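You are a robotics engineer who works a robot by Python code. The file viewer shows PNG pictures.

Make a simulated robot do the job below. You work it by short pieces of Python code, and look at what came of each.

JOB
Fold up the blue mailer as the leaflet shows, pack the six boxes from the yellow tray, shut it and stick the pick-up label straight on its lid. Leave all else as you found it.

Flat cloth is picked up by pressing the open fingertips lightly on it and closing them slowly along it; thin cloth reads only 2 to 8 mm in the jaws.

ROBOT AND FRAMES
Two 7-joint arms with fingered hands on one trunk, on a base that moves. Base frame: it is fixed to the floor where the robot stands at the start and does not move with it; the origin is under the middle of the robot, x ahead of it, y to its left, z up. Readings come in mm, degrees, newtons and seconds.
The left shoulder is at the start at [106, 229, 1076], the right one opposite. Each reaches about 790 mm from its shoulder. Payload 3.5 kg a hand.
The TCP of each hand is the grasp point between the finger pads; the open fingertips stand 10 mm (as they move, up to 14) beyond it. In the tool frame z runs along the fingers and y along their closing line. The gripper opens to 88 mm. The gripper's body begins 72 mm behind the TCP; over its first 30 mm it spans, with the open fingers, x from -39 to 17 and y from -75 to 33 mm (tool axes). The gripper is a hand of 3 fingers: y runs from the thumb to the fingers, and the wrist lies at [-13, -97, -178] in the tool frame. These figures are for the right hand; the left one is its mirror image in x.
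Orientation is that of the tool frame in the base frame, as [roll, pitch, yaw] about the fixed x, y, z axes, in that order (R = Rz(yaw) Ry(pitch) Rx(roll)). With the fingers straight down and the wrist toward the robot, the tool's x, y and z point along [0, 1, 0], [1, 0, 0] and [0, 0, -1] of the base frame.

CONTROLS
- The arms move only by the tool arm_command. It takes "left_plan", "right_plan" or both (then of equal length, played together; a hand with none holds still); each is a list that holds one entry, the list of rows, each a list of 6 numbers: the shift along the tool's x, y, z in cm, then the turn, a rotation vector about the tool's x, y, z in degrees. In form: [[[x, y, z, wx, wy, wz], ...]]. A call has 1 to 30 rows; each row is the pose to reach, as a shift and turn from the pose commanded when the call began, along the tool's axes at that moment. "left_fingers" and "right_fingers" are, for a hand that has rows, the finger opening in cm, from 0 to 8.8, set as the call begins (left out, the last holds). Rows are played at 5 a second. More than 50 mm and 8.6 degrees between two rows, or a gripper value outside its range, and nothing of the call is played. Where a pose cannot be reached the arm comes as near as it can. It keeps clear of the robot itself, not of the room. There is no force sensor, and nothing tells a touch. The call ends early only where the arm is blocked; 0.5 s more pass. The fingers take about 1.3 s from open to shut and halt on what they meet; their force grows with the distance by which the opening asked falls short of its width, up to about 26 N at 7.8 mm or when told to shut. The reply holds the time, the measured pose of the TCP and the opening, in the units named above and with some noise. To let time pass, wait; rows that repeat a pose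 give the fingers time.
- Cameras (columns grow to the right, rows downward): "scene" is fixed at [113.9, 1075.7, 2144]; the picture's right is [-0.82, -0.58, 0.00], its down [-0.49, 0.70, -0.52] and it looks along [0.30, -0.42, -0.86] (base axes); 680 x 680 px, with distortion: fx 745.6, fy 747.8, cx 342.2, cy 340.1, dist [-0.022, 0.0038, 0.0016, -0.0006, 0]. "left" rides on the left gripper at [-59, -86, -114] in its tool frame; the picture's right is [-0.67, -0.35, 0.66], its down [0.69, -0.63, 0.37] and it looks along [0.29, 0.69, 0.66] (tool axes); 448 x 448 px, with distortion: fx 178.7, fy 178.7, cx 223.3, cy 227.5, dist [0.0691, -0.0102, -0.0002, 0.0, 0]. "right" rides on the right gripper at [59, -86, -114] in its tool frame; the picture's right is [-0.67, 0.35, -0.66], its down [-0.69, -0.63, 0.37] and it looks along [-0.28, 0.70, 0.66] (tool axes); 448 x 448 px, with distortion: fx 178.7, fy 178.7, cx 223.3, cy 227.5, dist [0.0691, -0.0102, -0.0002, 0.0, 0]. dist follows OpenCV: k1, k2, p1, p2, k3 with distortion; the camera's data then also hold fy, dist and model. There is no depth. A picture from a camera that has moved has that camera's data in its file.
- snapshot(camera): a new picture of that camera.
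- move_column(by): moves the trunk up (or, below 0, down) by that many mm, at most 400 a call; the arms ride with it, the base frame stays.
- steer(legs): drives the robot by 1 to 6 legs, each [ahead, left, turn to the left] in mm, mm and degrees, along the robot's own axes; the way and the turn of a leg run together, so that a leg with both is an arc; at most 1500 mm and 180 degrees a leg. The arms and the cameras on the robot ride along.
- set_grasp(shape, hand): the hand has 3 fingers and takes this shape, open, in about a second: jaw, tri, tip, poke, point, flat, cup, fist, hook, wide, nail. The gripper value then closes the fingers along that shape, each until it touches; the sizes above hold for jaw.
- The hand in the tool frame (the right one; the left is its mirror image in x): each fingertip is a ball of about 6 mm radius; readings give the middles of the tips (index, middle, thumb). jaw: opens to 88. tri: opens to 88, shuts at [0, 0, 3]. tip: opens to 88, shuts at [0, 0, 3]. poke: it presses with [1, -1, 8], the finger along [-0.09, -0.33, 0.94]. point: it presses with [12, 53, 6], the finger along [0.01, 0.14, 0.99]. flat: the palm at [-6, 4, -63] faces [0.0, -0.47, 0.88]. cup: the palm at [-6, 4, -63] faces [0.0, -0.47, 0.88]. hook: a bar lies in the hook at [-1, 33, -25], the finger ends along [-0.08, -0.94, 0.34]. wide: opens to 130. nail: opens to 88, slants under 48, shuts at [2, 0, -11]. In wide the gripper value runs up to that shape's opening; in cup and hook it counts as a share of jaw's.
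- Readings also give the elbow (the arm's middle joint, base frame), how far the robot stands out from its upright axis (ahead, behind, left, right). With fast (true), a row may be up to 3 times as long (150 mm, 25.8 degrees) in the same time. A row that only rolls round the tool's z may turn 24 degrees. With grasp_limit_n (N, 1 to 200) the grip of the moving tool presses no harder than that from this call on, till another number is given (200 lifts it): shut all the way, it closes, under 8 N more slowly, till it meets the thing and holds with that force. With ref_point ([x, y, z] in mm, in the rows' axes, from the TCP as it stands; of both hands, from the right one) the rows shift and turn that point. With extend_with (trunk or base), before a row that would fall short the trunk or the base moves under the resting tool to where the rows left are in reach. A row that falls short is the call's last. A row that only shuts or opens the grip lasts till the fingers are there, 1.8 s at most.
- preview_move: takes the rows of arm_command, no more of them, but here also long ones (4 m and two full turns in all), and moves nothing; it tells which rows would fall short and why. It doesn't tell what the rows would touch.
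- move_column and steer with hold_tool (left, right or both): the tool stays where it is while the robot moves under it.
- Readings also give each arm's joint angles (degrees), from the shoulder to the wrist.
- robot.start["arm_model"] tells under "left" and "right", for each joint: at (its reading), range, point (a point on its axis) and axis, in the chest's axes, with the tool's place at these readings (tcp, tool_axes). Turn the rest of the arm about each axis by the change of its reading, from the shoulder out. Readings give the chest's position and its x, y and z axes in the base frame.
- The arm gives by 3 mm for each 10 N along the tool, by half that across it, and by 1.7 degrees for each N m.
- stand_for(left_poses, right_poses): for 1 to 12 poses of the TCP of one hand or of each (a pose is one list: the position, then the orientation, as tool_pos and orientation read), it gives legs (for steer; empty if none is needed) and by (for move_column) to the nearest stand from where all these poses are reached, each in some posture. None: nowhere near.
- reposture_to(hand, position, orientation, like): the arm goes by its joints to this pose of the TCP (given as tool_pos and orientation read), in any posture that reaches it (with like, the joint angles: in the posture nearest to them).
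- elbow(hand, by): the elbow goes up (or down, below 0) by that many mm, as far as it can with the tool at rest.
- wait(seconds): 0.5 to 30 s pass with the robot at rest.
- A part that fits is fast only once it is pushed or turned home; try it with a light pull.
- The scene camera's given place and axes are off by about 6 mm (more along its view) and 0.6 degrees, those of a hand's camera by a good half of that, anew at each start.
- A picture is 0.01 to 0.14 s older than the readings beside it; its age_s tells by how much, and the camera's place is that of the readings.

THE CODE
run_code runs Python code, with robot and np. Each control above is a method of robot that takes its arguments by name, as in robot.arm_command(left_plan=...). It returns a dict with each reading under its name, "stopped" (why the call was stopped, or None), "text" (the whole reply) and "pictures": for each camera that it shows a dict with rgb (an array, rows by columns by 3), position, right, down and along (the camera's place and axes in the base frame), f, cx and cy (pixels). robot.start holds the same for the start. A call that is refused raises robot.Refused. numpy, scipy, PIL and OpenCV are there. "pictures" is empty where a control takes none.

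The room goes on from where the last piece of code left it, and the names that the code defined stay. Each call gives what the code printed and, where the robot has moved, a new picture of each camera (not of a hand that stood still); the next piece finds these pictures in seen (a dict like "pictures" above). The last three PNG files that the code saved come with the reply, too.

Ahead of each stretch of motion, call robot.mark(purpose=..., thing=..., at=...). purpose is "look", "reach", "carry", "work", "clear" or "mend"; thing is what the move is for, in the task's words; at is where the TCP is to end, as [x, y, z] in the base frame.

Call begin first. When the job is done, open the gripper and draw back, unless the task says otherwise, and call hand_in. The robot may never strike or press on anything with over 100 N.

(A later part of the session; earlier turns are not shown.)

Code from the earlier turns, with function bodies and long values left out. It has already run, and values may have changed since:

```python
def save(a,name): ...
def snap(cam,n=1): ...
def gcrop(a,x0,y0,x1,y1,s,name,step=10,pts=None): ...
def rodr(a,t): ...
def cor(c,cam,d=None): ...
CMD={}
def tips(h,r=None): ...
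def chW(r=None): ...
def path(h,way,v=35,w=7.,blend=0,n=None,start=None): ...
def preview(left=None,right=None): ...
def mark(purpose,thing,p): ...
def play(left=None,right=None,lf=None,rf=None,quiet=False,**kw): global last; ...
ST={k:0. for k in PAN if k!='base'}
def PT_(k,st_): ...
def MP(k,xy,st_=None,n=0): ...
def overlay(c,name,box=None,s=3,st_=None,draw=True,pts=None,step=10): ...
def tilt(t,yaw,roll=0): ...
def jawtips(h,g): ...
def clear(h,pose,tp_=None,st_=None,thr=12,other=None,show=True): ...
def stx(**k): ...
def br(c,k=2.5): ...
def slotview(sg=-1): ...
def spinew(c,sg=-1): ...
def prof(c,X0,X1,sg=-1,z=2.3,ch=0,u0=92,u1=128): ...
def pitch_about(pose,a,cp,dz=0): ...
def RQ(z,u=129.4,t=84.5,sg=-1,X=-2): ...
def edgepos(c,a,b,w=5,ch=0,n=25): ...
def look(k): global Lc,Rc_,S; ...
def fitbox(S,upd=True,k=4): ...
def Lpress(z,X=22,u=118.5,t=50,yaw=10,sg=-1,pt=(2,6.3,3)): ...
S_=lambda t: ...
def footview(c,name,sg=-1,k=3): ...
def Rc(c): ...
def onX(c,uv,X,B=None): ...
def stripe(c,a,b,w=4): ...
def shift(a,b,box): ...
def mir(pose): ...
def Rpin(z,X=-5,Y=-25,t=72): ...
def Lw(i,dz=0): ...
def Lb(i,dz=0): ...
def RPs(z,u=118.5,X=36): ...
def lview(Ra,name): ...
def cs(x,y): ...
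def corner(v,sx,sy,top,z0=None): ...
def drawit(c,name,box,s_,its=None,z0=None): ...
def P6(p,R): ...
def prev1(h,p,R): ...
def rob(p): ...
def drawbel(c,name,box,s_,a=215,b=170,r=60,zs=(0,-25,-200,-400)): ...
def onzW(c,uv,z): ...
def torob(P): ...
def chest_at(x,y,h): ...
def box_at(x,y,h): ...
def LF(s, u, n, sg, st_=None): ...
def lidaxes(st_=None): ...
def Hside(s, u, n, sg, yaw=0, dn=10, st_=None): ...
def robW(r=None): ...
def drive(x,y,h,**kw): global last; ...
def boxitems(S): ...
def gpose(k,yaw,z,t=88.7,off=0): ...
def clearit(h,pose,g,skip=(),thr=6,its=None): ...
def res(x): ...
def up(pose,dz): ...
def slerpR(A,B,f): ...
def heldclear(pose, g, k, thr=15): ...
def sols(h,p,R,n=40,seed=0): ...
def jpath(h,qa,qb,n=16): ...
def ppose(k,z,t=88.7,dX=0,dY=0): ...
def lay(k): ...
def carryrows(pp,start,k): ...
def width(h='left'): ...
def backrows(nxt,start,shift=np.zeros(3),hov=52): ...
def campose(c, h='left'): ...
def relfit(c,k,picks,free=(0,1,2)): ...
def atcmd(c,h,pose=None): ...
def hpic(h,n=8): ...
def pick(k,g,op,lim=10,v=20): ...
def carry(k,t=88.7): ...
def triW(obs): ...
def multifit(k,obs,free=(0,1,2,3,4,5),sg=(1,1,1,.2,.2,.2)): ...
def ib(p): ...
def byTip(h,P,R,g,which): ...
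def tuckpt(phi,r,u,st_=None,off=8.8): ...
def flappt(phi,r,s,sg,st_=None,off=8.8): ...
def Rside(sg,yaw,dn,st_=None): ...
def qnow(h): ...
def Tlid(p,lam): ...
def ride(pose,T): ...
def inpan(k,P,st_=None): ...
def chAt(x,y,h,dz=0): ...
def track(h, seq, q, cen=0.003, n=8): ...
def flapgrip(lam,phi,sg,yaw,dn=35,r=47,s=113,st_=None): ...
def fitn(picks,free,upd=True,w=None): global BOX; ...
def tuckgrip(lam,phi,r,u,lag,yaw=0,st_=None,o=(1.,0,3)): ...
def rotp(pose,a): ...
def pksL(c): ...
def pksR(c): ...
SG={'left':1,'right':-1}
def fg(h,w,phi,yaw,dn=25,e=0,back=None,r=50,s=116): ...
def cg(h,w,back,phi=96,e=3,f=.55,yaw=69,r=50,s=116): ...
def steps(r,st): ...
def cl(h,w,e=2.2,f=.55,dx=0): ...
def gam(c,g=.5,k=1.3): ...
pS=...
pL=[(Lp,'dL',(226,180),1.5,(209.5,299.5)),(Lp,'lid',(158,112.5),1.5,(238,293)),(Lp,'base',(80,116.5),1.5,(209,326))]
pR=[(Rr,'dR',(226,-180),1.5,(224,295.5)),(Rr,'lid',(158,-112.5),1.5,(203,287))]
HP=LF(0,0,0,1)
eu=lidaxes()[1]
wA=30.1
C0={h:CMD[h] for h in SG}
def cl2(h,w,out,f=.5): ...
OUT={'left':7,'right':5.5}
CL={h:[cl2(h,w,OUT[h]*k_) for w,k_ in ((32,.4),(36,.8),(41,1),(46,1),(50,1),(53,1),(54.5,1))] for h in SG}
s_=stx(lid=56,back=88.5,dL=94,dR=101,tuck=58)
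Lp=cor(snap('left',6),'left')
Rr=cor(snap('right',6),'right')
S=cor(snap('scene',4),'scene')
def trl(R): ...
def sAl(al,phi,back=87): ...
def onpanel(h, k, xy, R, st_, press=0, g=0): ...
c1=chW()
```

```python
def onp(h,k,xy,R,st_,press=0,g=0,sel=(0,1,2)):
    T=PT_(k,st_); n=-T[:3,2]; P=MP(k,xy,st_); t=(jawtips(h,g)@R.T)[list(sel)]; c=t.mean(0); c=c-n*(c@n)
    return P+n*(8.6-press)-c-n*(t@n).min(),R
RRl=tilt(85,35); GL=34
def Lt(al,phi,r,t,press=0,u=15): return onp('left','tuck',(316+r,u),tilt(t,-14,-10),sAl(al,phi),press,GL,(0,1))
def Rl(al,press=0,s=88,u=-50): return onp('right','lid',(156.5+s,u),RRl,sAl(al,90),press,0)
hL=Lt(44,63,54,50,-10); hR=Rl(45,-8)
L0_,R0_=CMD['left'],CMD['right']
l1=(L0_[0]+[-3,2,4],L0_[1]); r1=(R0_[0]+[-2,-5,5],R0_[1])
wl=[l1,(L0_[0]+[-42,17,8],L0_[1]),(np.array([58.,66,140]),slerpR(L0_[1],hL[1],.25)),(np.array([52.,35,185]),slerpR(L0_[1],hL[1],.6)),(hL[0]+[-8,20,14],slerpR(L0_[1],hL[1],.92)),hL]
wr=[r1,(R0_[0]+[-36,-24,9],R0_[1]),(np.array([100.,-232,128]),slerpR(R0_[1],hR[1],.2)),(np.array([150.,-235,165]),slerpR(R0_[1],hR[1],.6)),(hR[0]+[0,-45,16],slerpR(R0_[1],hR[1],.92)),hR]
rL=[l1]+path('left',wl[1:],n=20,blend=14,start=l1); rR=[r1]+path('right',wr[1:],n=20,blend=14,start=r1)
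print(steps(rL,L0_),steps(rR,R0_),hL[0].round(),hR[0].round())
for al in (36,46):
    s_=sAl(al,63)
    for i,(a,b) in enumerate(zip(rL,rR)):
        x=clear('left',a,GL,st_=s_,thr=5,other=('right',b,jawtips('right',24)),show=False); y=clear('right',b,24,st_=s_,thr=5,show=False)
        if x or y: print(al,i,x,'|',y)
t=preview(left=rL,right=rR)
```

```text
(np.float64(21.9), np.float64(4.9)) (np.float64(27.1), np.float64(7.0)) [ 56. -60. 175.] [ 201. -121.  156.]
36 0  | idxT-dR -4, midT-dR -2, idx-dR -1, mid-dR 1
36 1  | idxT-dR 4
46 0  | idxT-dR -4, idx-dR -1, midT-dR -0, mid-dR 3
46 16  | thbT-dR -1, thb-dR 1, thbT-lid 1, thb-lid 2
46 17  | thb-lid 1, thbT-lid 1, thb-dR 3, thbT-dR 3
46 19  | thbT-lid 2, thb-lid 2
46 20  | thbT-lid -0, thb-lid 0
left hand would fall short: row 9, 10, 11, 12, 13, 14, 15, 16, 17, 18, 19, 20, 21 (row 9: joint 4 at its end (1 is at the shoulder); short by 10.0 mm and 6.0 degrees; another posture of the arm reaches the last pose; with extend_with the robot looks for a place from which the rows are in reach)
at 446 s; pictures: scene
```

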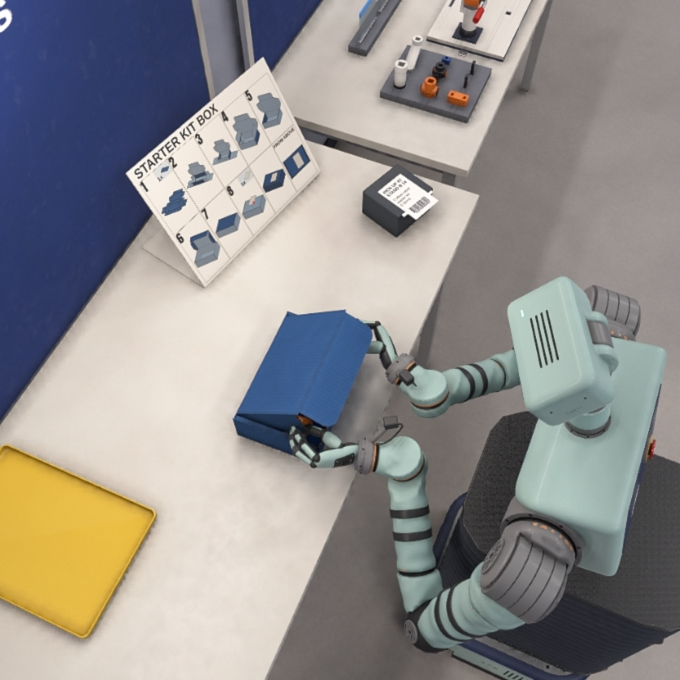

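```python
def Lt(al,phi,r,t,press=0,u=10): return onp('left','tuck',(316+r,u),tilt(t,-14,-28),sAl(al,phi),press,GL,(0,1))
hL=Lt(44,63,52,46,-10); hR=Rl(49,-14)
wl=[(L0_[0]+[-36,18,8],L0_[1]),(np.array([84.,76,145]),tilt(6,-20,-79)),(np.array([92.,56,195]),tilt(20,-21,-74)),(np.array([80.,-5,200]),tilt(36,-18,-52)),hL]
wr=[(R0_[0]+[-36,-24,9],R0_[1]),(np.array([100.,-236,130]),slerpR(R0_[1],hR[1],.2)),(np.array([155.,-238,172]),slerpR(R0_[1],hR[1],.6)),(hR[0]+[0,-50,16],slerpR(R0_[1],hR[1],.92)),hR]
rL=[l1]+path('left',wl,n=18,blend=14,start=l1); rR=[r1]+path('right',wr,n=18,blend=14,start=r1)
print(steps(rL,L0_),steps(rR,R0_),hL[0].round(),hR[0].round())
for al in (36,46):
    s_=sAl(al,63)
    for i,(a,b) in enumerate(zip(rL,rR)):
        x=clear('left',a,GL,st_=s_,thr=5,other=('right',b,jawtips('right',24)),show=False); y=clear('right',b,24,st_=s_,thr=5,show=False)
        if x or y: print(al,i,x,'|',y)
TS=((38,66,52,46),(34,82,50,42),(30,95,48,38),(26,99,46,36),(20,99,44,34))
for a,p,r_,t in TS: clear('left',Lt(a,p,r_,t),GL,st_=sAl(a,p),thr=10,other=('right',Rl(a),jawtips('right',0)))
t=preview(left=rL+[Lt(*x) for x in TS],right=rR+[Rl(x[0]) for x in TS])
```

```text
(np.float64(23.3), np.float64(4.8)) (np.float64(31.3), np.float64(7.8)) [ 59. -73. 178.] [ 211. -121.  163.]
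36 0  | idxT-dR -4, midT-dR -2, idx-dR -1, mid-dR 1
36 1  | idxT-dR 5
46 0  | idxT-dR -4, idx-dR -1, midT-dR -0, mid-dR 3
46 6 thbT-tuck -0, thb-tuck 1 | 
46 7 thbT-tuck 5 | 
    midT-tuck 1, idxT-tuck 5, mid-tuck 5, idx-tuck 9
    midT-tuck 1, idxT-tuck 4, mid-tuck 5, idx-tuck 7
    midT-tuck 1, idxT-tuck 3, mid-tuck 4, idx-tuck 5
    midT-tuck 1, idxT-tuck 2, mid-tuck 4, idx-tuck 5
    midT-tuck 1, idxT-tuck 2, mid-tuck 3, idx-tuck 4, midT-front 5, mid-front 8
every row is in reach
at 446 s; pictures: scene
```

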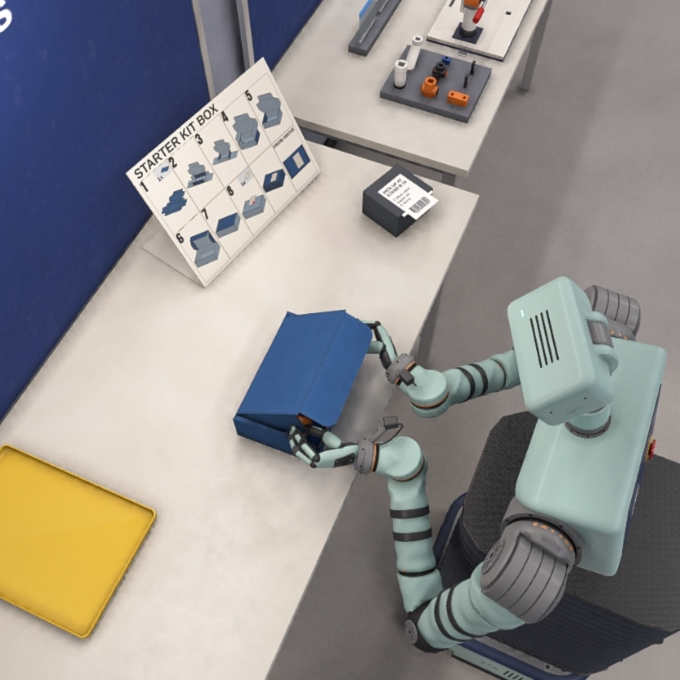

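```python
wl=[(L0_[0]+[-36,20,8],L0_[1]),(np.array([84.,82,145]),tilt(6,-21,-80)),(np.array([94.,68,198]),tilt(20,-22,-78)),(np.array([80.,-5,202]),tilt(36,-18,-52)),hL]
rL=[l1]+path('left',wl,n=18,blend=14,start=l1)
assert 'every row' in preview(left=rL,right=rR)
mark('clear',"dust flaps of the lid",rL[3][0])
play(left=[l1]+rL[:4],right=[r1]+rR[:4],lf=GL,rf=28)
Lp=cor(snap('left',6),'left'); Rr=cor(snap('right',6),'right'); S=cor(snap('scene',4),'scene')
overlay(S,'a.png',(190,250,420,490),4); overlay(br(Lp,2.2),'b.png',s=2); overlay(br(Rr,2.2),'c.png',s=2)
```

```text
every row is in reach
t 447.8 rows 5
left W[ 83.2  71.  130.5] gap 34.4 q[ 18  14 -34 136 -39 -83 153] dev [-1.3 -1.   0.1] rot [ 0.2 -0.1  0.4]
    tipsW [[94.3, 90.0, 140.1], [94.3, 92.9, 124.0], [77.8, 49.5, 126.2]] tool [[-5.7, 23.1, 3.5], [10.7, 22.8, 3.3], [0.0, -22.4, 2.3]]
right W[  94.1 -217.6  119.5] gap 27.2 q[ 18  22 -31 135 -35 -72 150] dev [-0.7 -3.4  0.9] rot [ 0.2  0.  -0.2]
    tipsW [[104.4, -232.0, 129.8], [106.6, -236.1, 116.0], [88.3, -198.8, 113.8]] tool [[5.3, 19.6, 2.4], [-9.2, 20.3, 3.6], [0.2, -20.2, 3.3]]
at 448 s; pictures: scene, right, left, a.png, b.png, c.png
```

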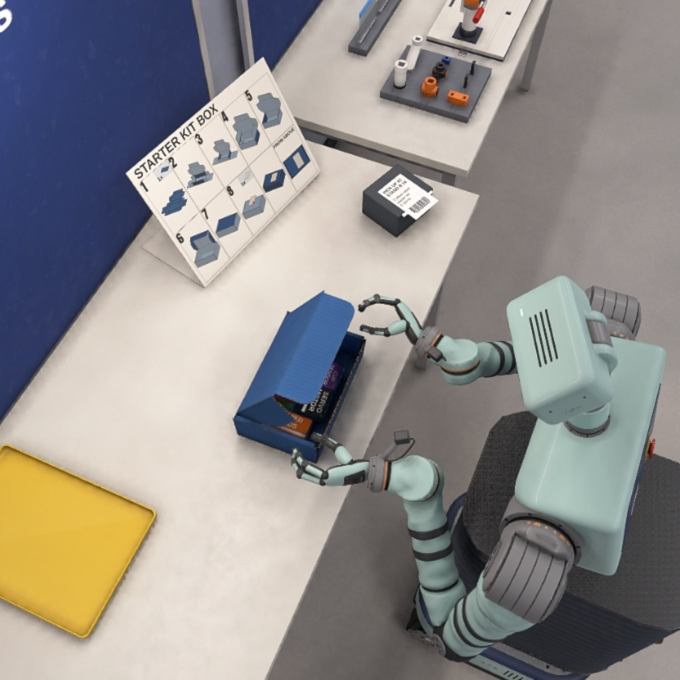

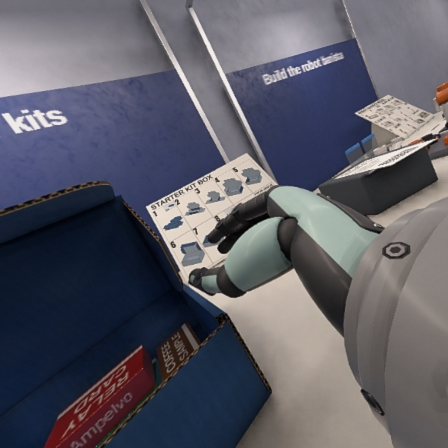

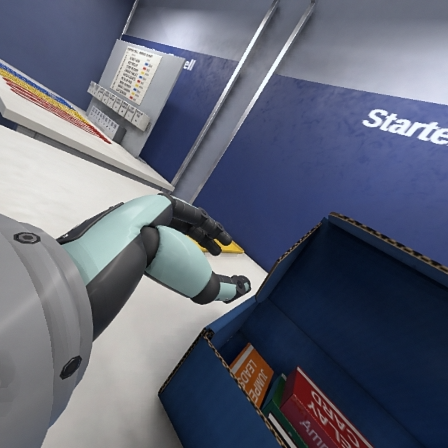

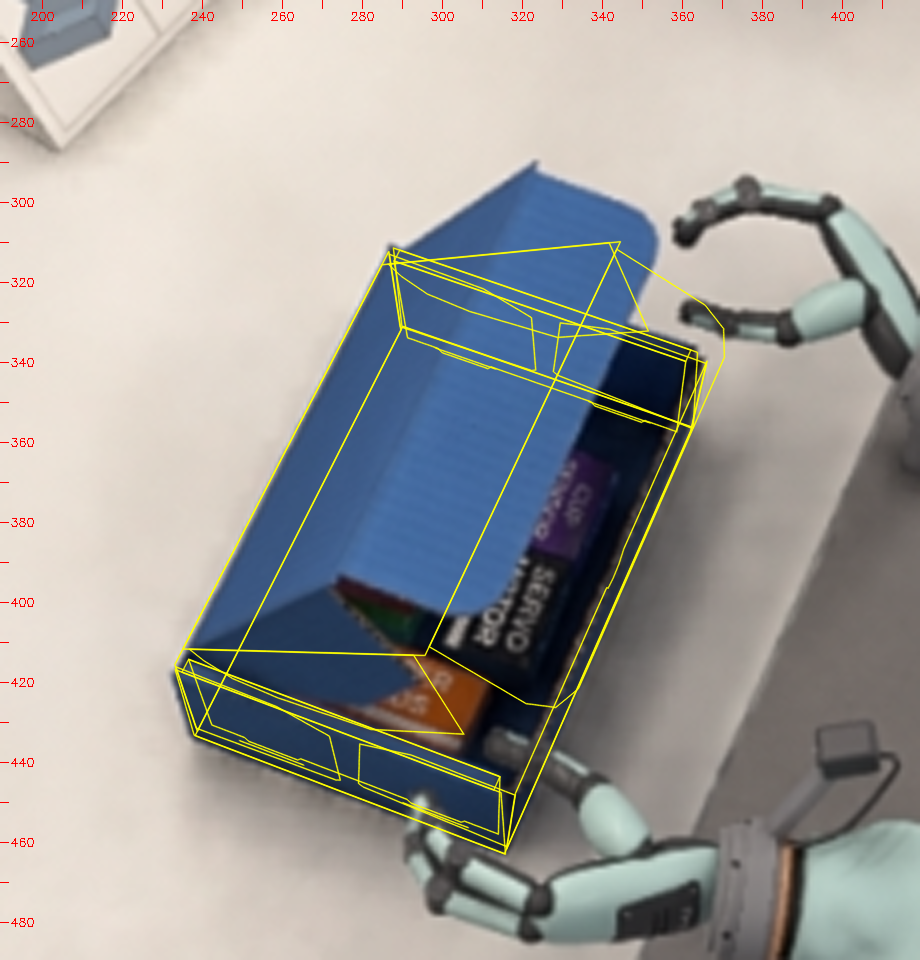

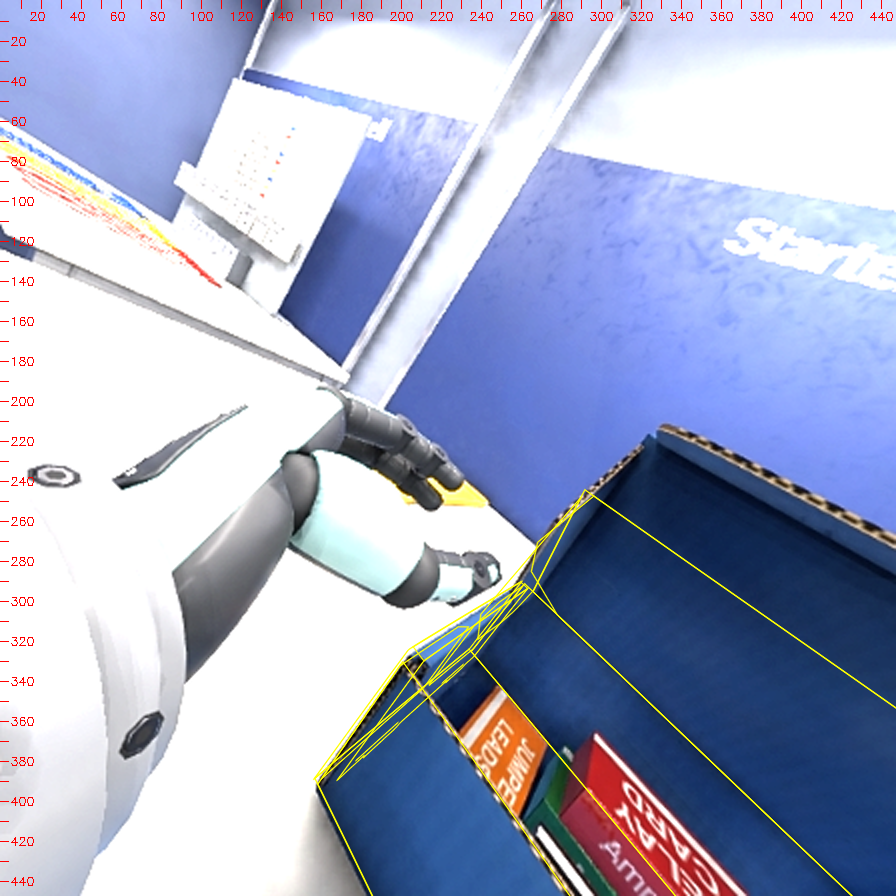

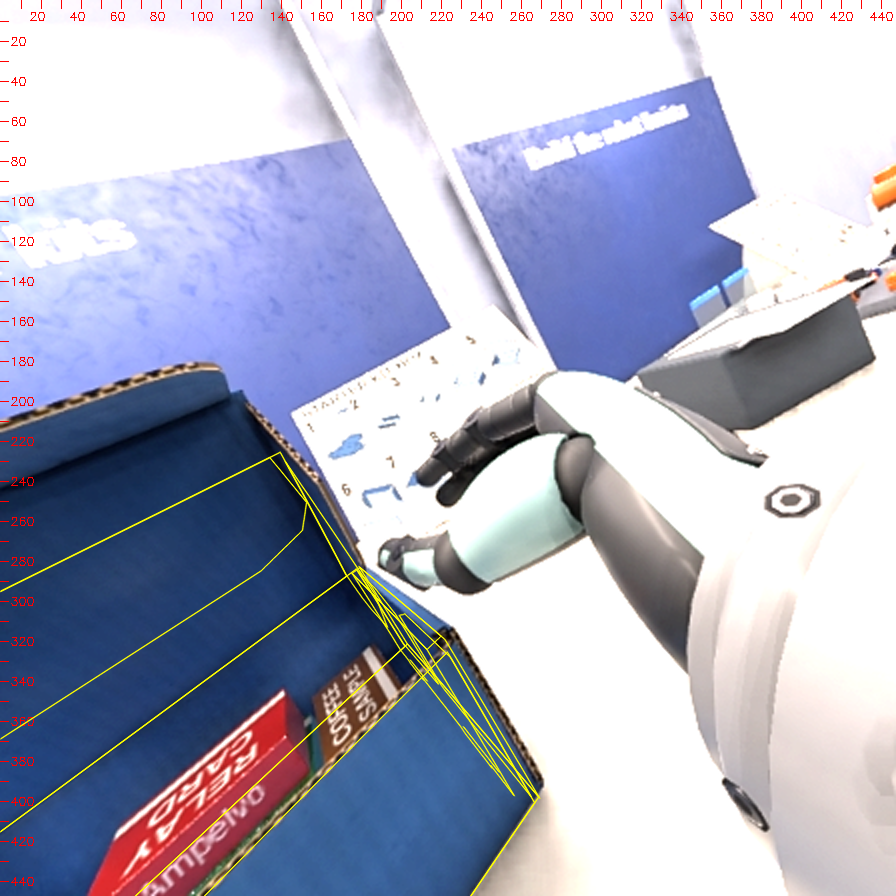

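```python
Lp=cor(snap('left',10),'left'); Rr=cor(snap('right',10),'right'); S=cor(snap('scene',8),'scene')
ST.update(lid=34,tuck=60)
pS=[(S,'base',(81.5,125),-1.5,(237.5,434)),(S,'base',(-81.5,125),-1.5,(315.5,463)),(S,'front',(-156.5,-122.5),-1,(366,340)),(S,'lid',(316,114),-1.5,(272.5,395)),(S,'lid',(316,-114),-1.5,(323.3,290)),(S,'back',(156.5,122.5),-1.5,(232.5,415.5)),(S,'tuck',(366,109.5),-1.5,(299,402)),(S,'dL',(286,180),0,(296,419))]
pL=[(Lp,'lid',(316,114),0,(325,217)),(Lp,'base',(-81.5,125),-1.5,(158,394)),(Lp,'dL',(286,180),0,(278,262))]
pR=[(Rr,'lid',(316,-114),0,(119,196)),(Rr,'base',(-81.5,-125),-1.5,(271,392)),(Rr,'tuck',(385,-91),0,(93,183))]
fitn(pS+pL+pR,['x','y','th','lid','back','dL','tuck'])
save(gcrop(gam(Lp),190,200,350,350,6,'a.png'),'a.png')
save(gcrop(gam(Rr),80,175,240,345,5.5,'b.png'),'b.png')
overlay(S,'c.png',(210,270,400,480),4.5)
```

```text
{'x': 164.6, 'y': -74.1, 'th': 2.3, 'lid': 32.0, 'back': 90.5, 'dL': 87.4, 'tuck': 59.1} [[1.6, -1.5], [1.0, -2.1], [-0.3, -3.0], [0.0, -2.2], [-0.8, -1.1], [2.1, -0.6], [3.9, -0.9], [-0.1, -0.9], [-1.4, 0.3], [-0.3, -0.5], [-0.8, 0.1], [0.4, 0.2], [-1.3, 0.7], [-18.5, 1.5]]
at 448 s; pictures: a.png, b.png, c.png
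```

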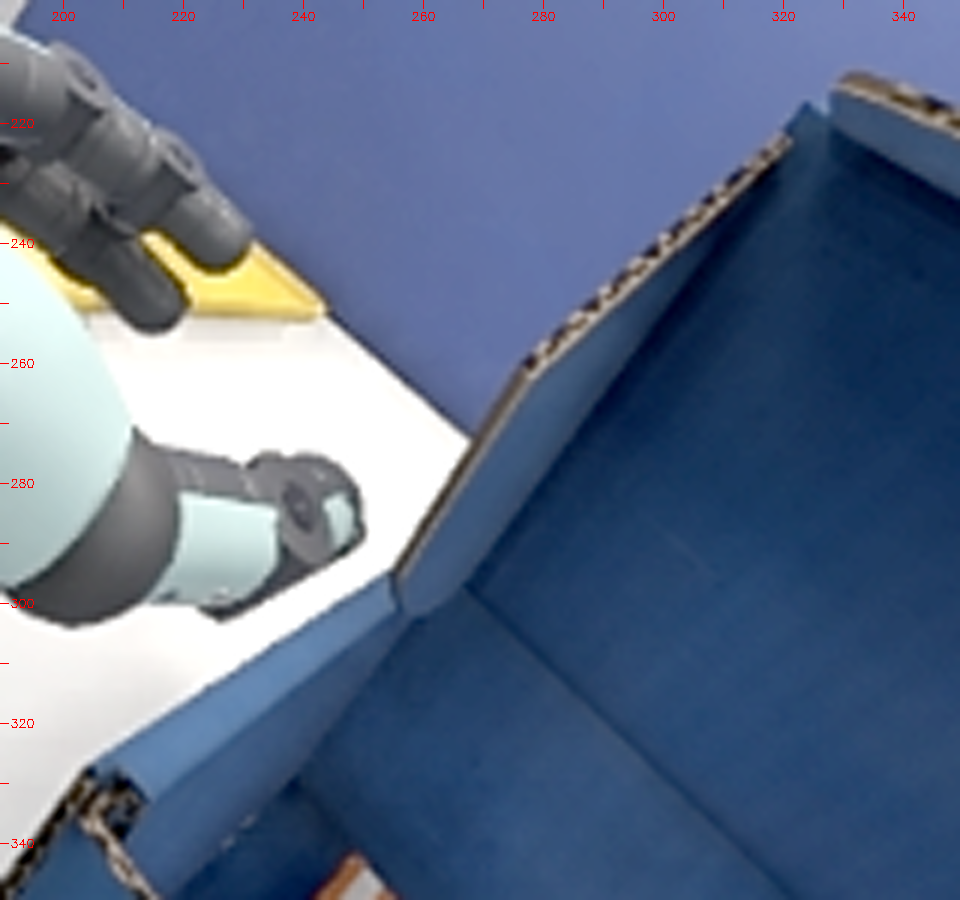

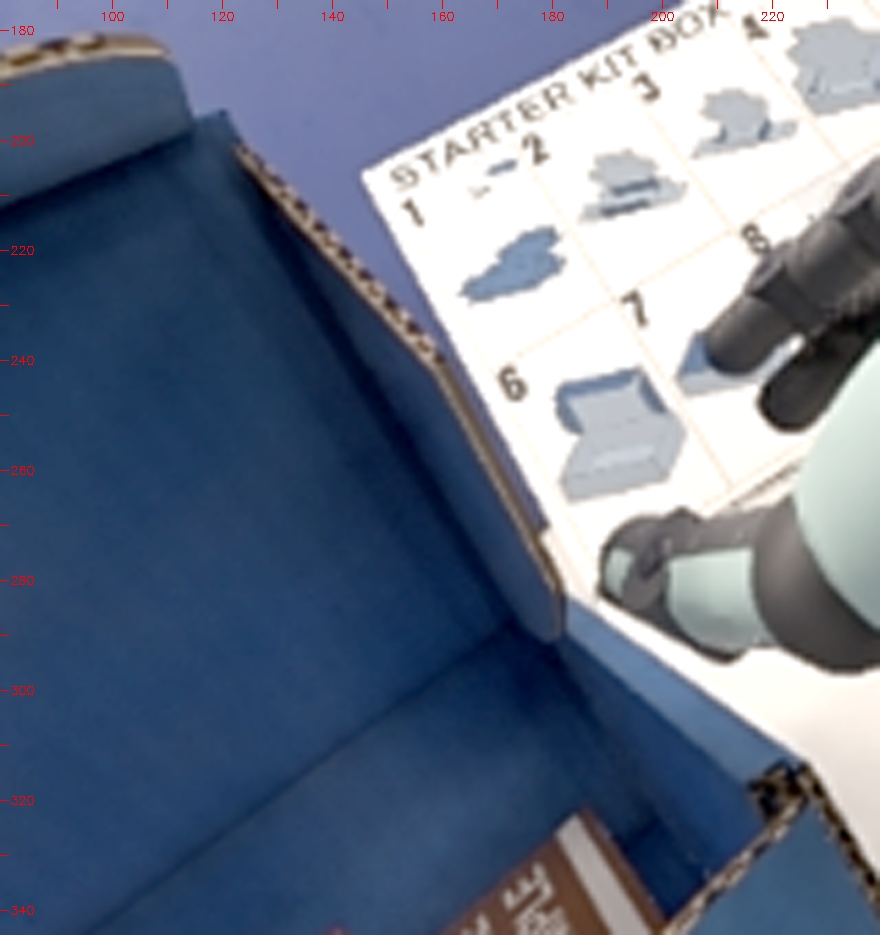

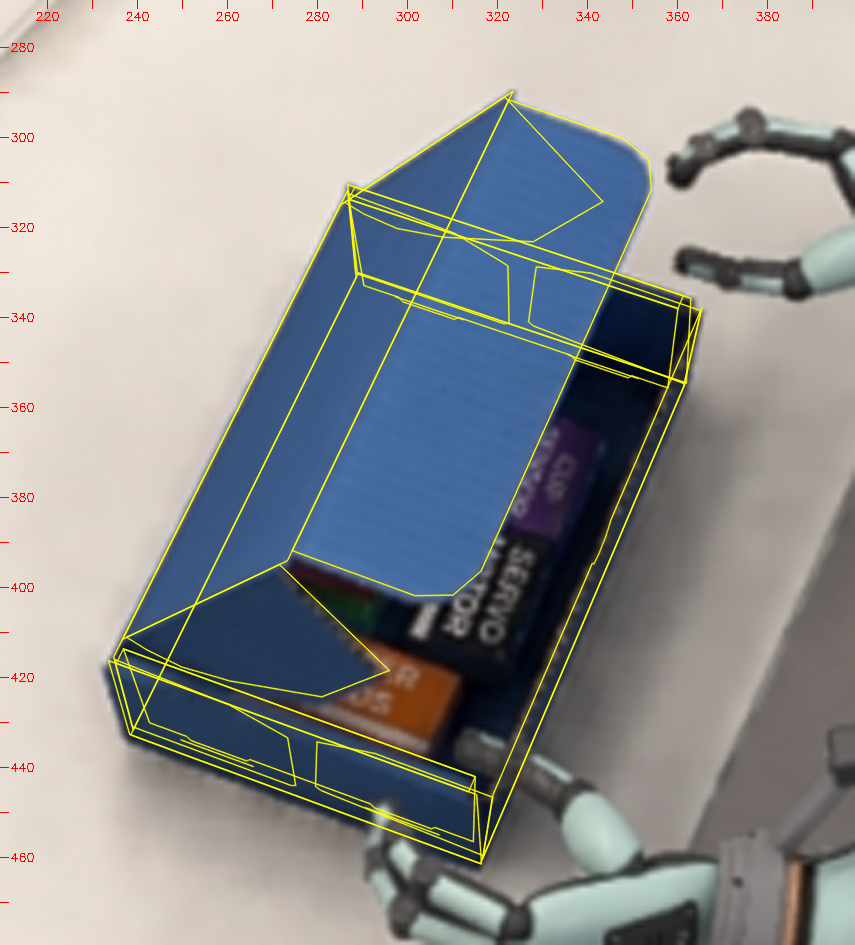

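```python
ST.update(x=164.3,y=-72.5,th=2.1,dL=88,dR=88); BOX=[ST['x'],ST['y'],ST['th']]
def Lt(al,phi,r,t,press=0,u=0,back=87): return onp('left','tuck',(316+r,u),tilt(t,-12,-28),sAl(al,phi,back),press,GL,(0,1))
def Rl(al,press=0,s=60,u=-35,back=87): return onp('right','lid',(156.5+s,u),RRl,sAl(al,90,back),press,0)
hL=Lt(57.5,59,51,48,-9,back=90); hR=Rl(57.5,-16,back=90)
L0_,R0_=CMD['left'],CMD['right']
wl=[(np.array([86.,86,185]),tilt(12,-21,-80)),(np.array([100.,70,243]),tilt(24,-22,-76)),(np.array([102.,-5,246]),tilt(38,-17,-50)),hL]
wr=[(np.array([130.,-245,140]),slerpR(R0_[1],hR[1],.25)),(np.array([205.,-235,172]),slerpR(R0_[1],hR[1],.65)),(hR[0]+[6,-50,12],slerpR(R0_[1],hR[1],.93)),hR]
rL=path('left',wl,n=15,blend=18); rR=path('right',wr,n=15,blend=18)
print(steps(rL,L0_),steps(rR,R0_),hL[0].round(),hR[0].round())
for i,(a,b) in enumerate(zip(rL,rR)):
    x=clear('left',a,GL,thr=9,other=('right',b,jawtips('right',0)),show=False); y=clear('right',b,0,thr=9,show=False)
    if x or y: print(i,x,'|',y)
TS=((57.5,59,51,48,0,-14,90),(49,63,51,47,.5,-8,89.5),(41,70,50,45,1.5,-2,89),(35,82,49,42,3.5,2,88),(31,94,47,39,6,4.5,87),(28.5,99,46,37,7.5,5.5,87),(20,99,45,34,7.5,5.5,87))
for a,p,r_,t,pl,pr,b in TS:
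    print(a,Lt(a,p,r_,t,pl,back=b)[0].round(),Rl(a,pr,back=b)[0].round(),clear('left',Lt(a,p,r_,t,0,back=b),GL,st_=sAl(a,p,b),thr=6,other=('right',Rl(a,pr,back=b),jawtips('right',0)),show=False),'|',clear('right',Rl(a,min(pr,0),back=b),0,st_=sAl(a,p,b),thr=6,show=False))
t=preview(left=rL+[Lt(a,p,r_,t,pl,back=b) for a,p,r_,t,pl,pr,b in TS],right=rR+[Rl(a,pr,back=b) for a,p,r_,t,pl,pr,b in TS])
```

```text
(np.float64(26.4), np.float64(5.4)) (np.float64(33.1), np.float64(8.3)) [ 90. -84. 218.] [ 238. -105.  146.]
11 thbT-tuck 5 | 
12 thbT-tuck 6 | 
13 idx-OTHER cam 34 | 
14 idx-OTHER cam 13 | 
57.5 [ 90. -84. 209.] [ 237. -105.  145.] midT-tuck 1, mid-tuck 5, idxT-tuck 5, idx-OTHER cam 15 | 
49 [ 71. -84. 183.] [ 223. -106.  139.] midT-tuck 1, idxT-tuck 5, mid-tuck 5, idx-OTHER cam 23 | 
41 [ 61. -85. 152.] [ 211. -106.  130.] midT-tuck 1, idxT-tuck 4, mid-tuck 5, idx-OTHER cam 34 | thbT-lid 3, thb-lid 3
35 [ 62. -85. 123.] [ 204. -106.  122.] midT-tuck 1, idxT-tuck 4, mid-tuck 5 | thbT-lid 1, thb-lid 2, idxT-lid 6
31 [ 72. -85. 104.] [ 201. -106.  116.] midT-tuck 1, idxT-tuck 3, mid-tuck 4, idx-tuck 5 | thbT-lid 1, thb-lid 2, idxT-lid 5
28.5 [ 76. -85.  95.] [ 199. -106.  113.] midT-tuck 1, idxT-tuck 2, mid-tuck 4, idx-tuck 5 | thbT-lid 1, thb-lid 2, idxT-lid 5
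20 [ 74. -85.  72.] [ 194. -107.  104.] midT-tuck 1, idxT-tuck 2, mid-tuck 3, idx-tuck 4, midT-front 5 | thbT-lid 1, thb-lid 3, idxT-lid 4
left hand would fall short: row 3, 4, 5, 6, 7 (row 3: joint 4 at its end (1 is at the shoulder); short by 13.0 mm and 2.0 degrees; another posture of the arm reaches the last pose; with extend_with the robot looks for a place from which the rows are in reach)
at 448 s; pictures: scene
```

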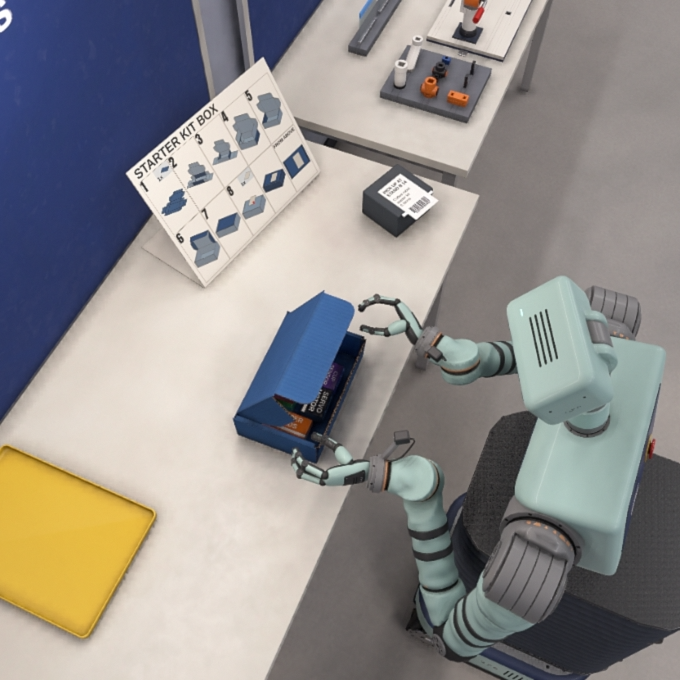

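```python
RRl=tilt(85,48)
def Rl(al,press=0,s=60,u=-38,back=87): return onp('right','lid',(156.5+s,u),RRl,sAl(al,90,back),press,0)
hL=Lt(57.5,59,51,48,-9,back=90); hR=Rl(57.5,-18,back=90,u=-66)
wl=[(np.array([108.,90,185]),tilt(12,-22,-80)),(np.array([128.,72,247]),tilt(24,-22,-76)),(np.array([114.,-5,252]),tilt(38,-17,-50)),hL]
wr=[(np.array([130.,-245,140]),slerpR(R0_[1],hR[1],.25)),(np.array([205.,-240,170]),slerpR(R0_[1],hR[1],.65)),(hR[0]+[6,-45,12],slerpR(R0_[1],hR[1],.93)),hR]
rL=path('left',wl,n=16,blend=18); rR=path('right',wr,n=16,blend=18)
print(steps(rL,L0_),steps(rR,R0_),hL[0].round(),hR[0].round())
for i,(a,b) in enumerate(zip(rL,rR)):
    x=clear('left',a,GL,thr=9,other=('right',b,jawtips('right',0)),show=False); y=clear('right',b,0,thr=9,show=False)
    if x or y: print(i,x,'|',y)
TS=((57.5,59,51,48,0,-16,90,-62),(49,63,51,47,.5,-9,89.5,-50),(41,70,50,45,1.5,-2,89,-40),(35,82,49,42,3.5,2,88,-38),(31,94,47,39,6,4.5,87,-38),(28.5,99,46,37,7.5,5.5,87,-38),(20,99,45,34,7.5,5.5,87,-38))
WL=[Lt(a,p,r_,t,pl,back=b) for a,p,r_,t,pl,pr,b,u in TS]; WR=[Rl(a,pr,back=b,u=u) for a,p,r_,t,pl,pr,b,u in TS]
for a,b in zip(WL,WR): print(clear('left',a,GL,thr=-20,other=('right',b,jawtips('right',0)),show=False),end=';')
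t=preview(left=rL+WL,right=rR+WR)
```

```text
(np.float64(25.6), np.float64(5.1)) (np.float64(31.1), np.float64(8.2)) [ 90. -84. 218.] [ 241. -136.  146.]
12 thbT-tuck 5, thb-tuck 8 | 
13 thbT-tuck 3, thb-tuck 7 | 
14 thbT-tuck 9 | 
;;;;;;;every row is in reach
at 448 s; pictures: scene
```

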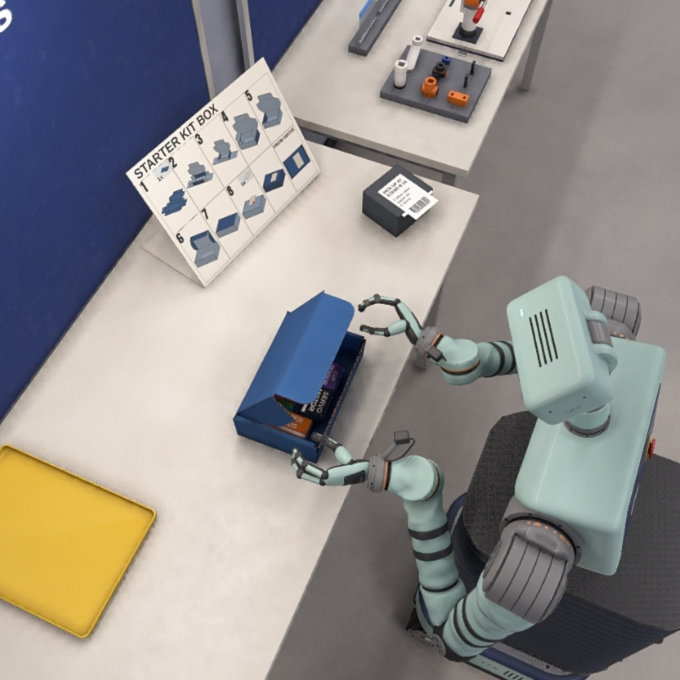

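```python
wl[2]=(np.array([100.,-8,254]),tilt(38,-17,-50))
rL=path('left',wl,n=16,blend=18)
print([clear('left',a,GL,thr=9,show=False) for a in rL[10:]])
dL_=path('left',WL[:3],n=6,start=rL[-1]); dR_=path('right',WR[:3],n=6,start=rR[-1])
assert 'every row' in preview(left=rL+dL_,right=rR+dR_)
mark('reach',"tuck of the mailer's lid",hL[0])
play(left=rL,right=rR,rf=2,quiet=True)
mark('work',"mailer's lid",dL_[-1][0])
play(left=dL_,right=dR_)
ST.update(sAl(41,70,89))
Lp=cor(snap('left',6),'left'); Rr=cor(snap('right',6),'right'); S=cor(snap('scene',4),'scene')
overlay(S,'a.png',(190,250,420,490),4); overlay(br(Lp,1.6),'b.png',s=2); overlay(br(Rr,1.6),'c.png',s=2)
```

```text
['', '', '', 'thbT-tuck 7', '', '']
every row is in reach
t 454.9 rows 6
left W[ 59.7 -85.2 153.2] gap 35.0 q[  55    4  -50  129   12 -143  119] dev [-0.8 -0.4  0.9] rot [0.4 0.3 0.4]
    tipsW [[79.4, -83.4, 166.9], [77.4, -68.1, 163.0], [45.4, -92.9, 137.6]] tool [[-5.7, 23.1, 3.5], [10.1, 24.3, 2.8], [0.0, -22.4, 2.3]]
right W[ 209.3 -114.8  128.2] gap 0.0 q[108  54 -84  90 105 -50  27] dev [-1.3 -3.2 -1.1] rot [ 0.3 -0.3 -0.4]
    tipsW [[203.9, -113.4, 125.8], [217.9, -119.8, 124.1], [211.9, -115.1, 128.6]] tool [[5.0, -2.8, 2.1], [-9.7, 1.7, 4.2], [-2.1, 1.5, -0.3]]
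at 462 s; pictures: scene, right, left, a.png, b.png, c.png
```

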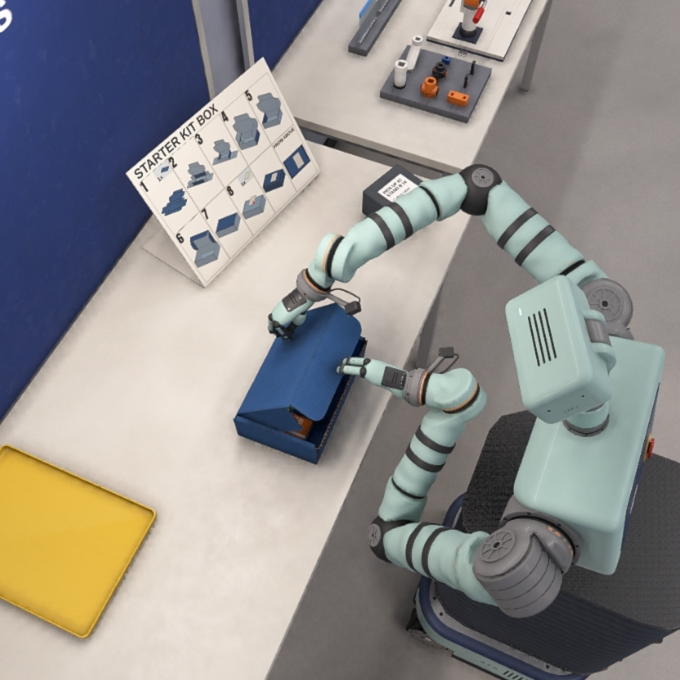

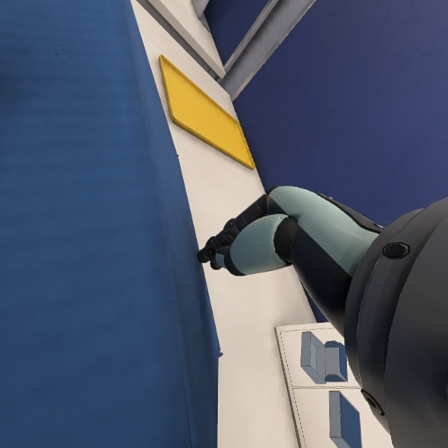

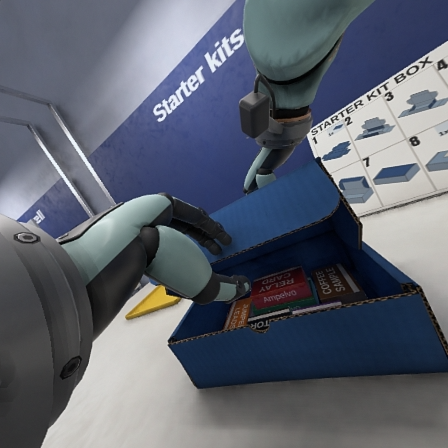

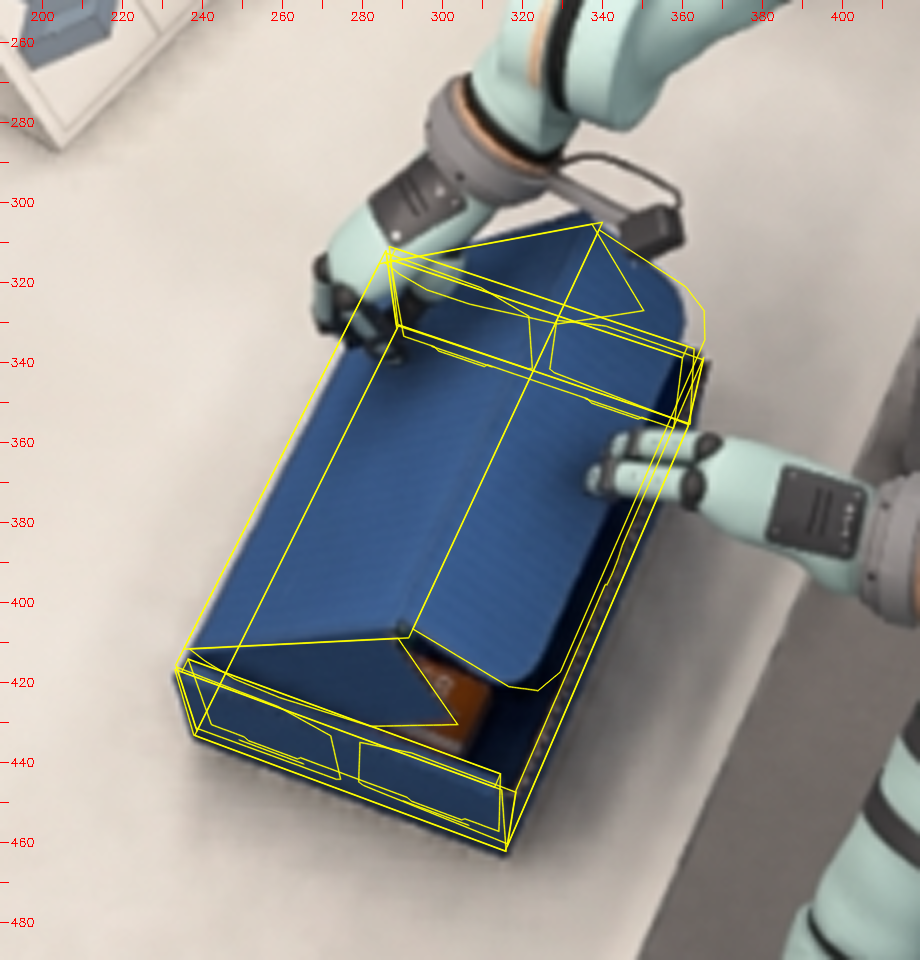

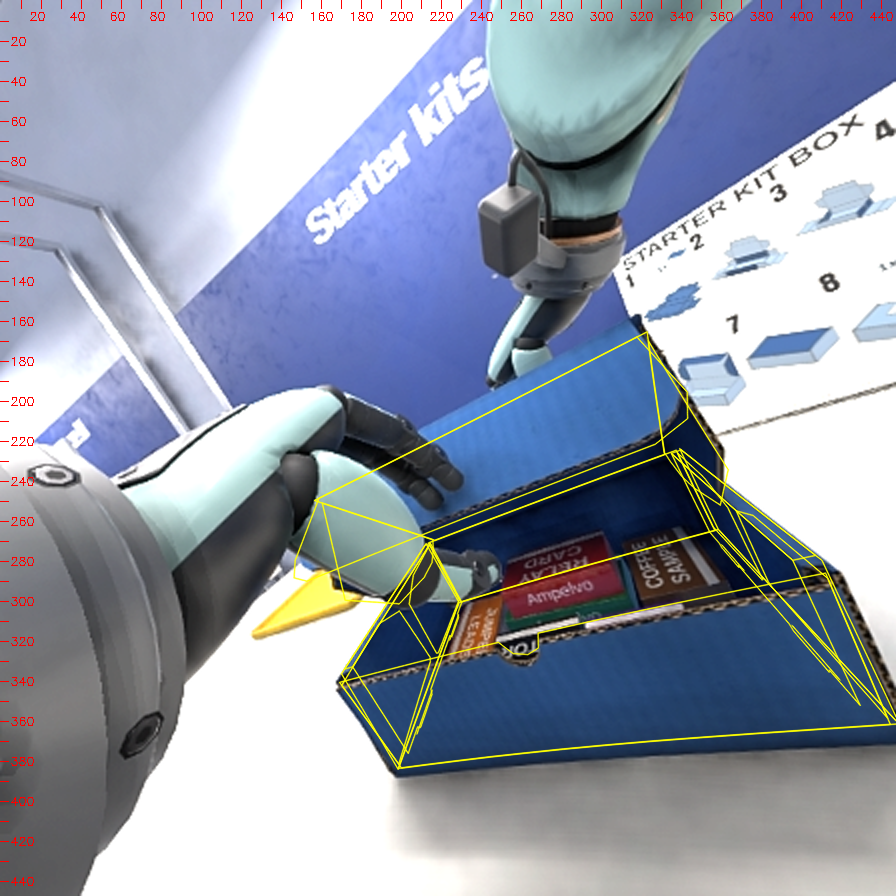

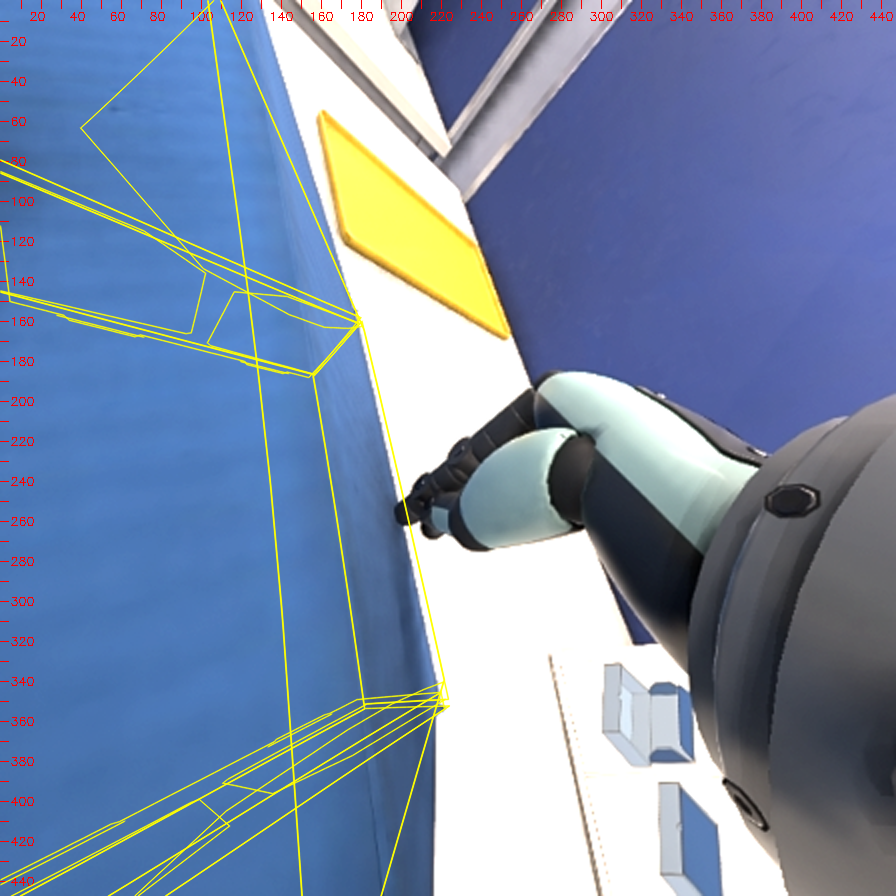

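```python
save(gcrop(gam(Lp,.7,1.3),150,150,448,400,3.4,'a.png'),'a.png')
pS=[(S,'base',(81.5,125),-1.5,(237.5,434)),(S,'base',(-81.5,125),-1.5,(315.5,463)),(S,'front',(-156.5,-122.5),-1,(366,340)),(S,'lid',(316,114),-1.5,(288.5,406)),(S,'lid',(316,-114),-1.5,(337,301.5)),(S,'back',(156.5,122.5),-1.5,(232.5,415.5))]
pL=[(Lp,'lid',(316,-114),-1.5,(318,157.5)),(Lp,'base',(-81.5,125),-1.5,(197.5,387.5)),(Lp,'front',(-156.5,122.5),-1.5,(168,343)),(Lp,'front',(-156.5,-122.5),-1.5,(420,286)),(Lp,'tuck',(385,-91),0,(326,218)),(Lp,'dR',(286,-180),0,(360,224))]
fitn(pS+pL,['x','y','th','lid','back','tuck','front'])
print('alpha',180-ST['back']-ST['lid'])
print((inpan('tuck',tips('left'))-[316,0,0]).round(1).tolist(),(inpan('lid',tips('right'))-[156.5,0,0]).round(1).tolist())
overlay(br(Lp,1.6),'b.png',(150,150,448,400),3.4)
```

```text
{'x': 163.4, 'y': -73.0, 'th': 2.5, 'lid': 46.6, 'back': 89.1, 'tuck': 80.6, 'front': 84.5} [[2.2, -0.2], [1.8, -1.1], [0.5, -2.1], [-0.0, -0.9], [-0.6, -0.5], [1.4, 0.2], [0.7, 0.3], [1.6, -1.7], [0.0, 0.3], [-3.7, 1.5], [-0.8, 0.2], [-0.2, 1.1]]
alpha 44.302466521055436
[[54.9, -6.7, -14.9], [58.2, 8.6, -12.6], [99.9, -14.7, -11.6]] [[66.3, -42.1, -4.9], [55.4, -49.1, -13.2], [62.6, -44.2, -12.4]]
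at 462 s; pictures: a.png, b.png
```

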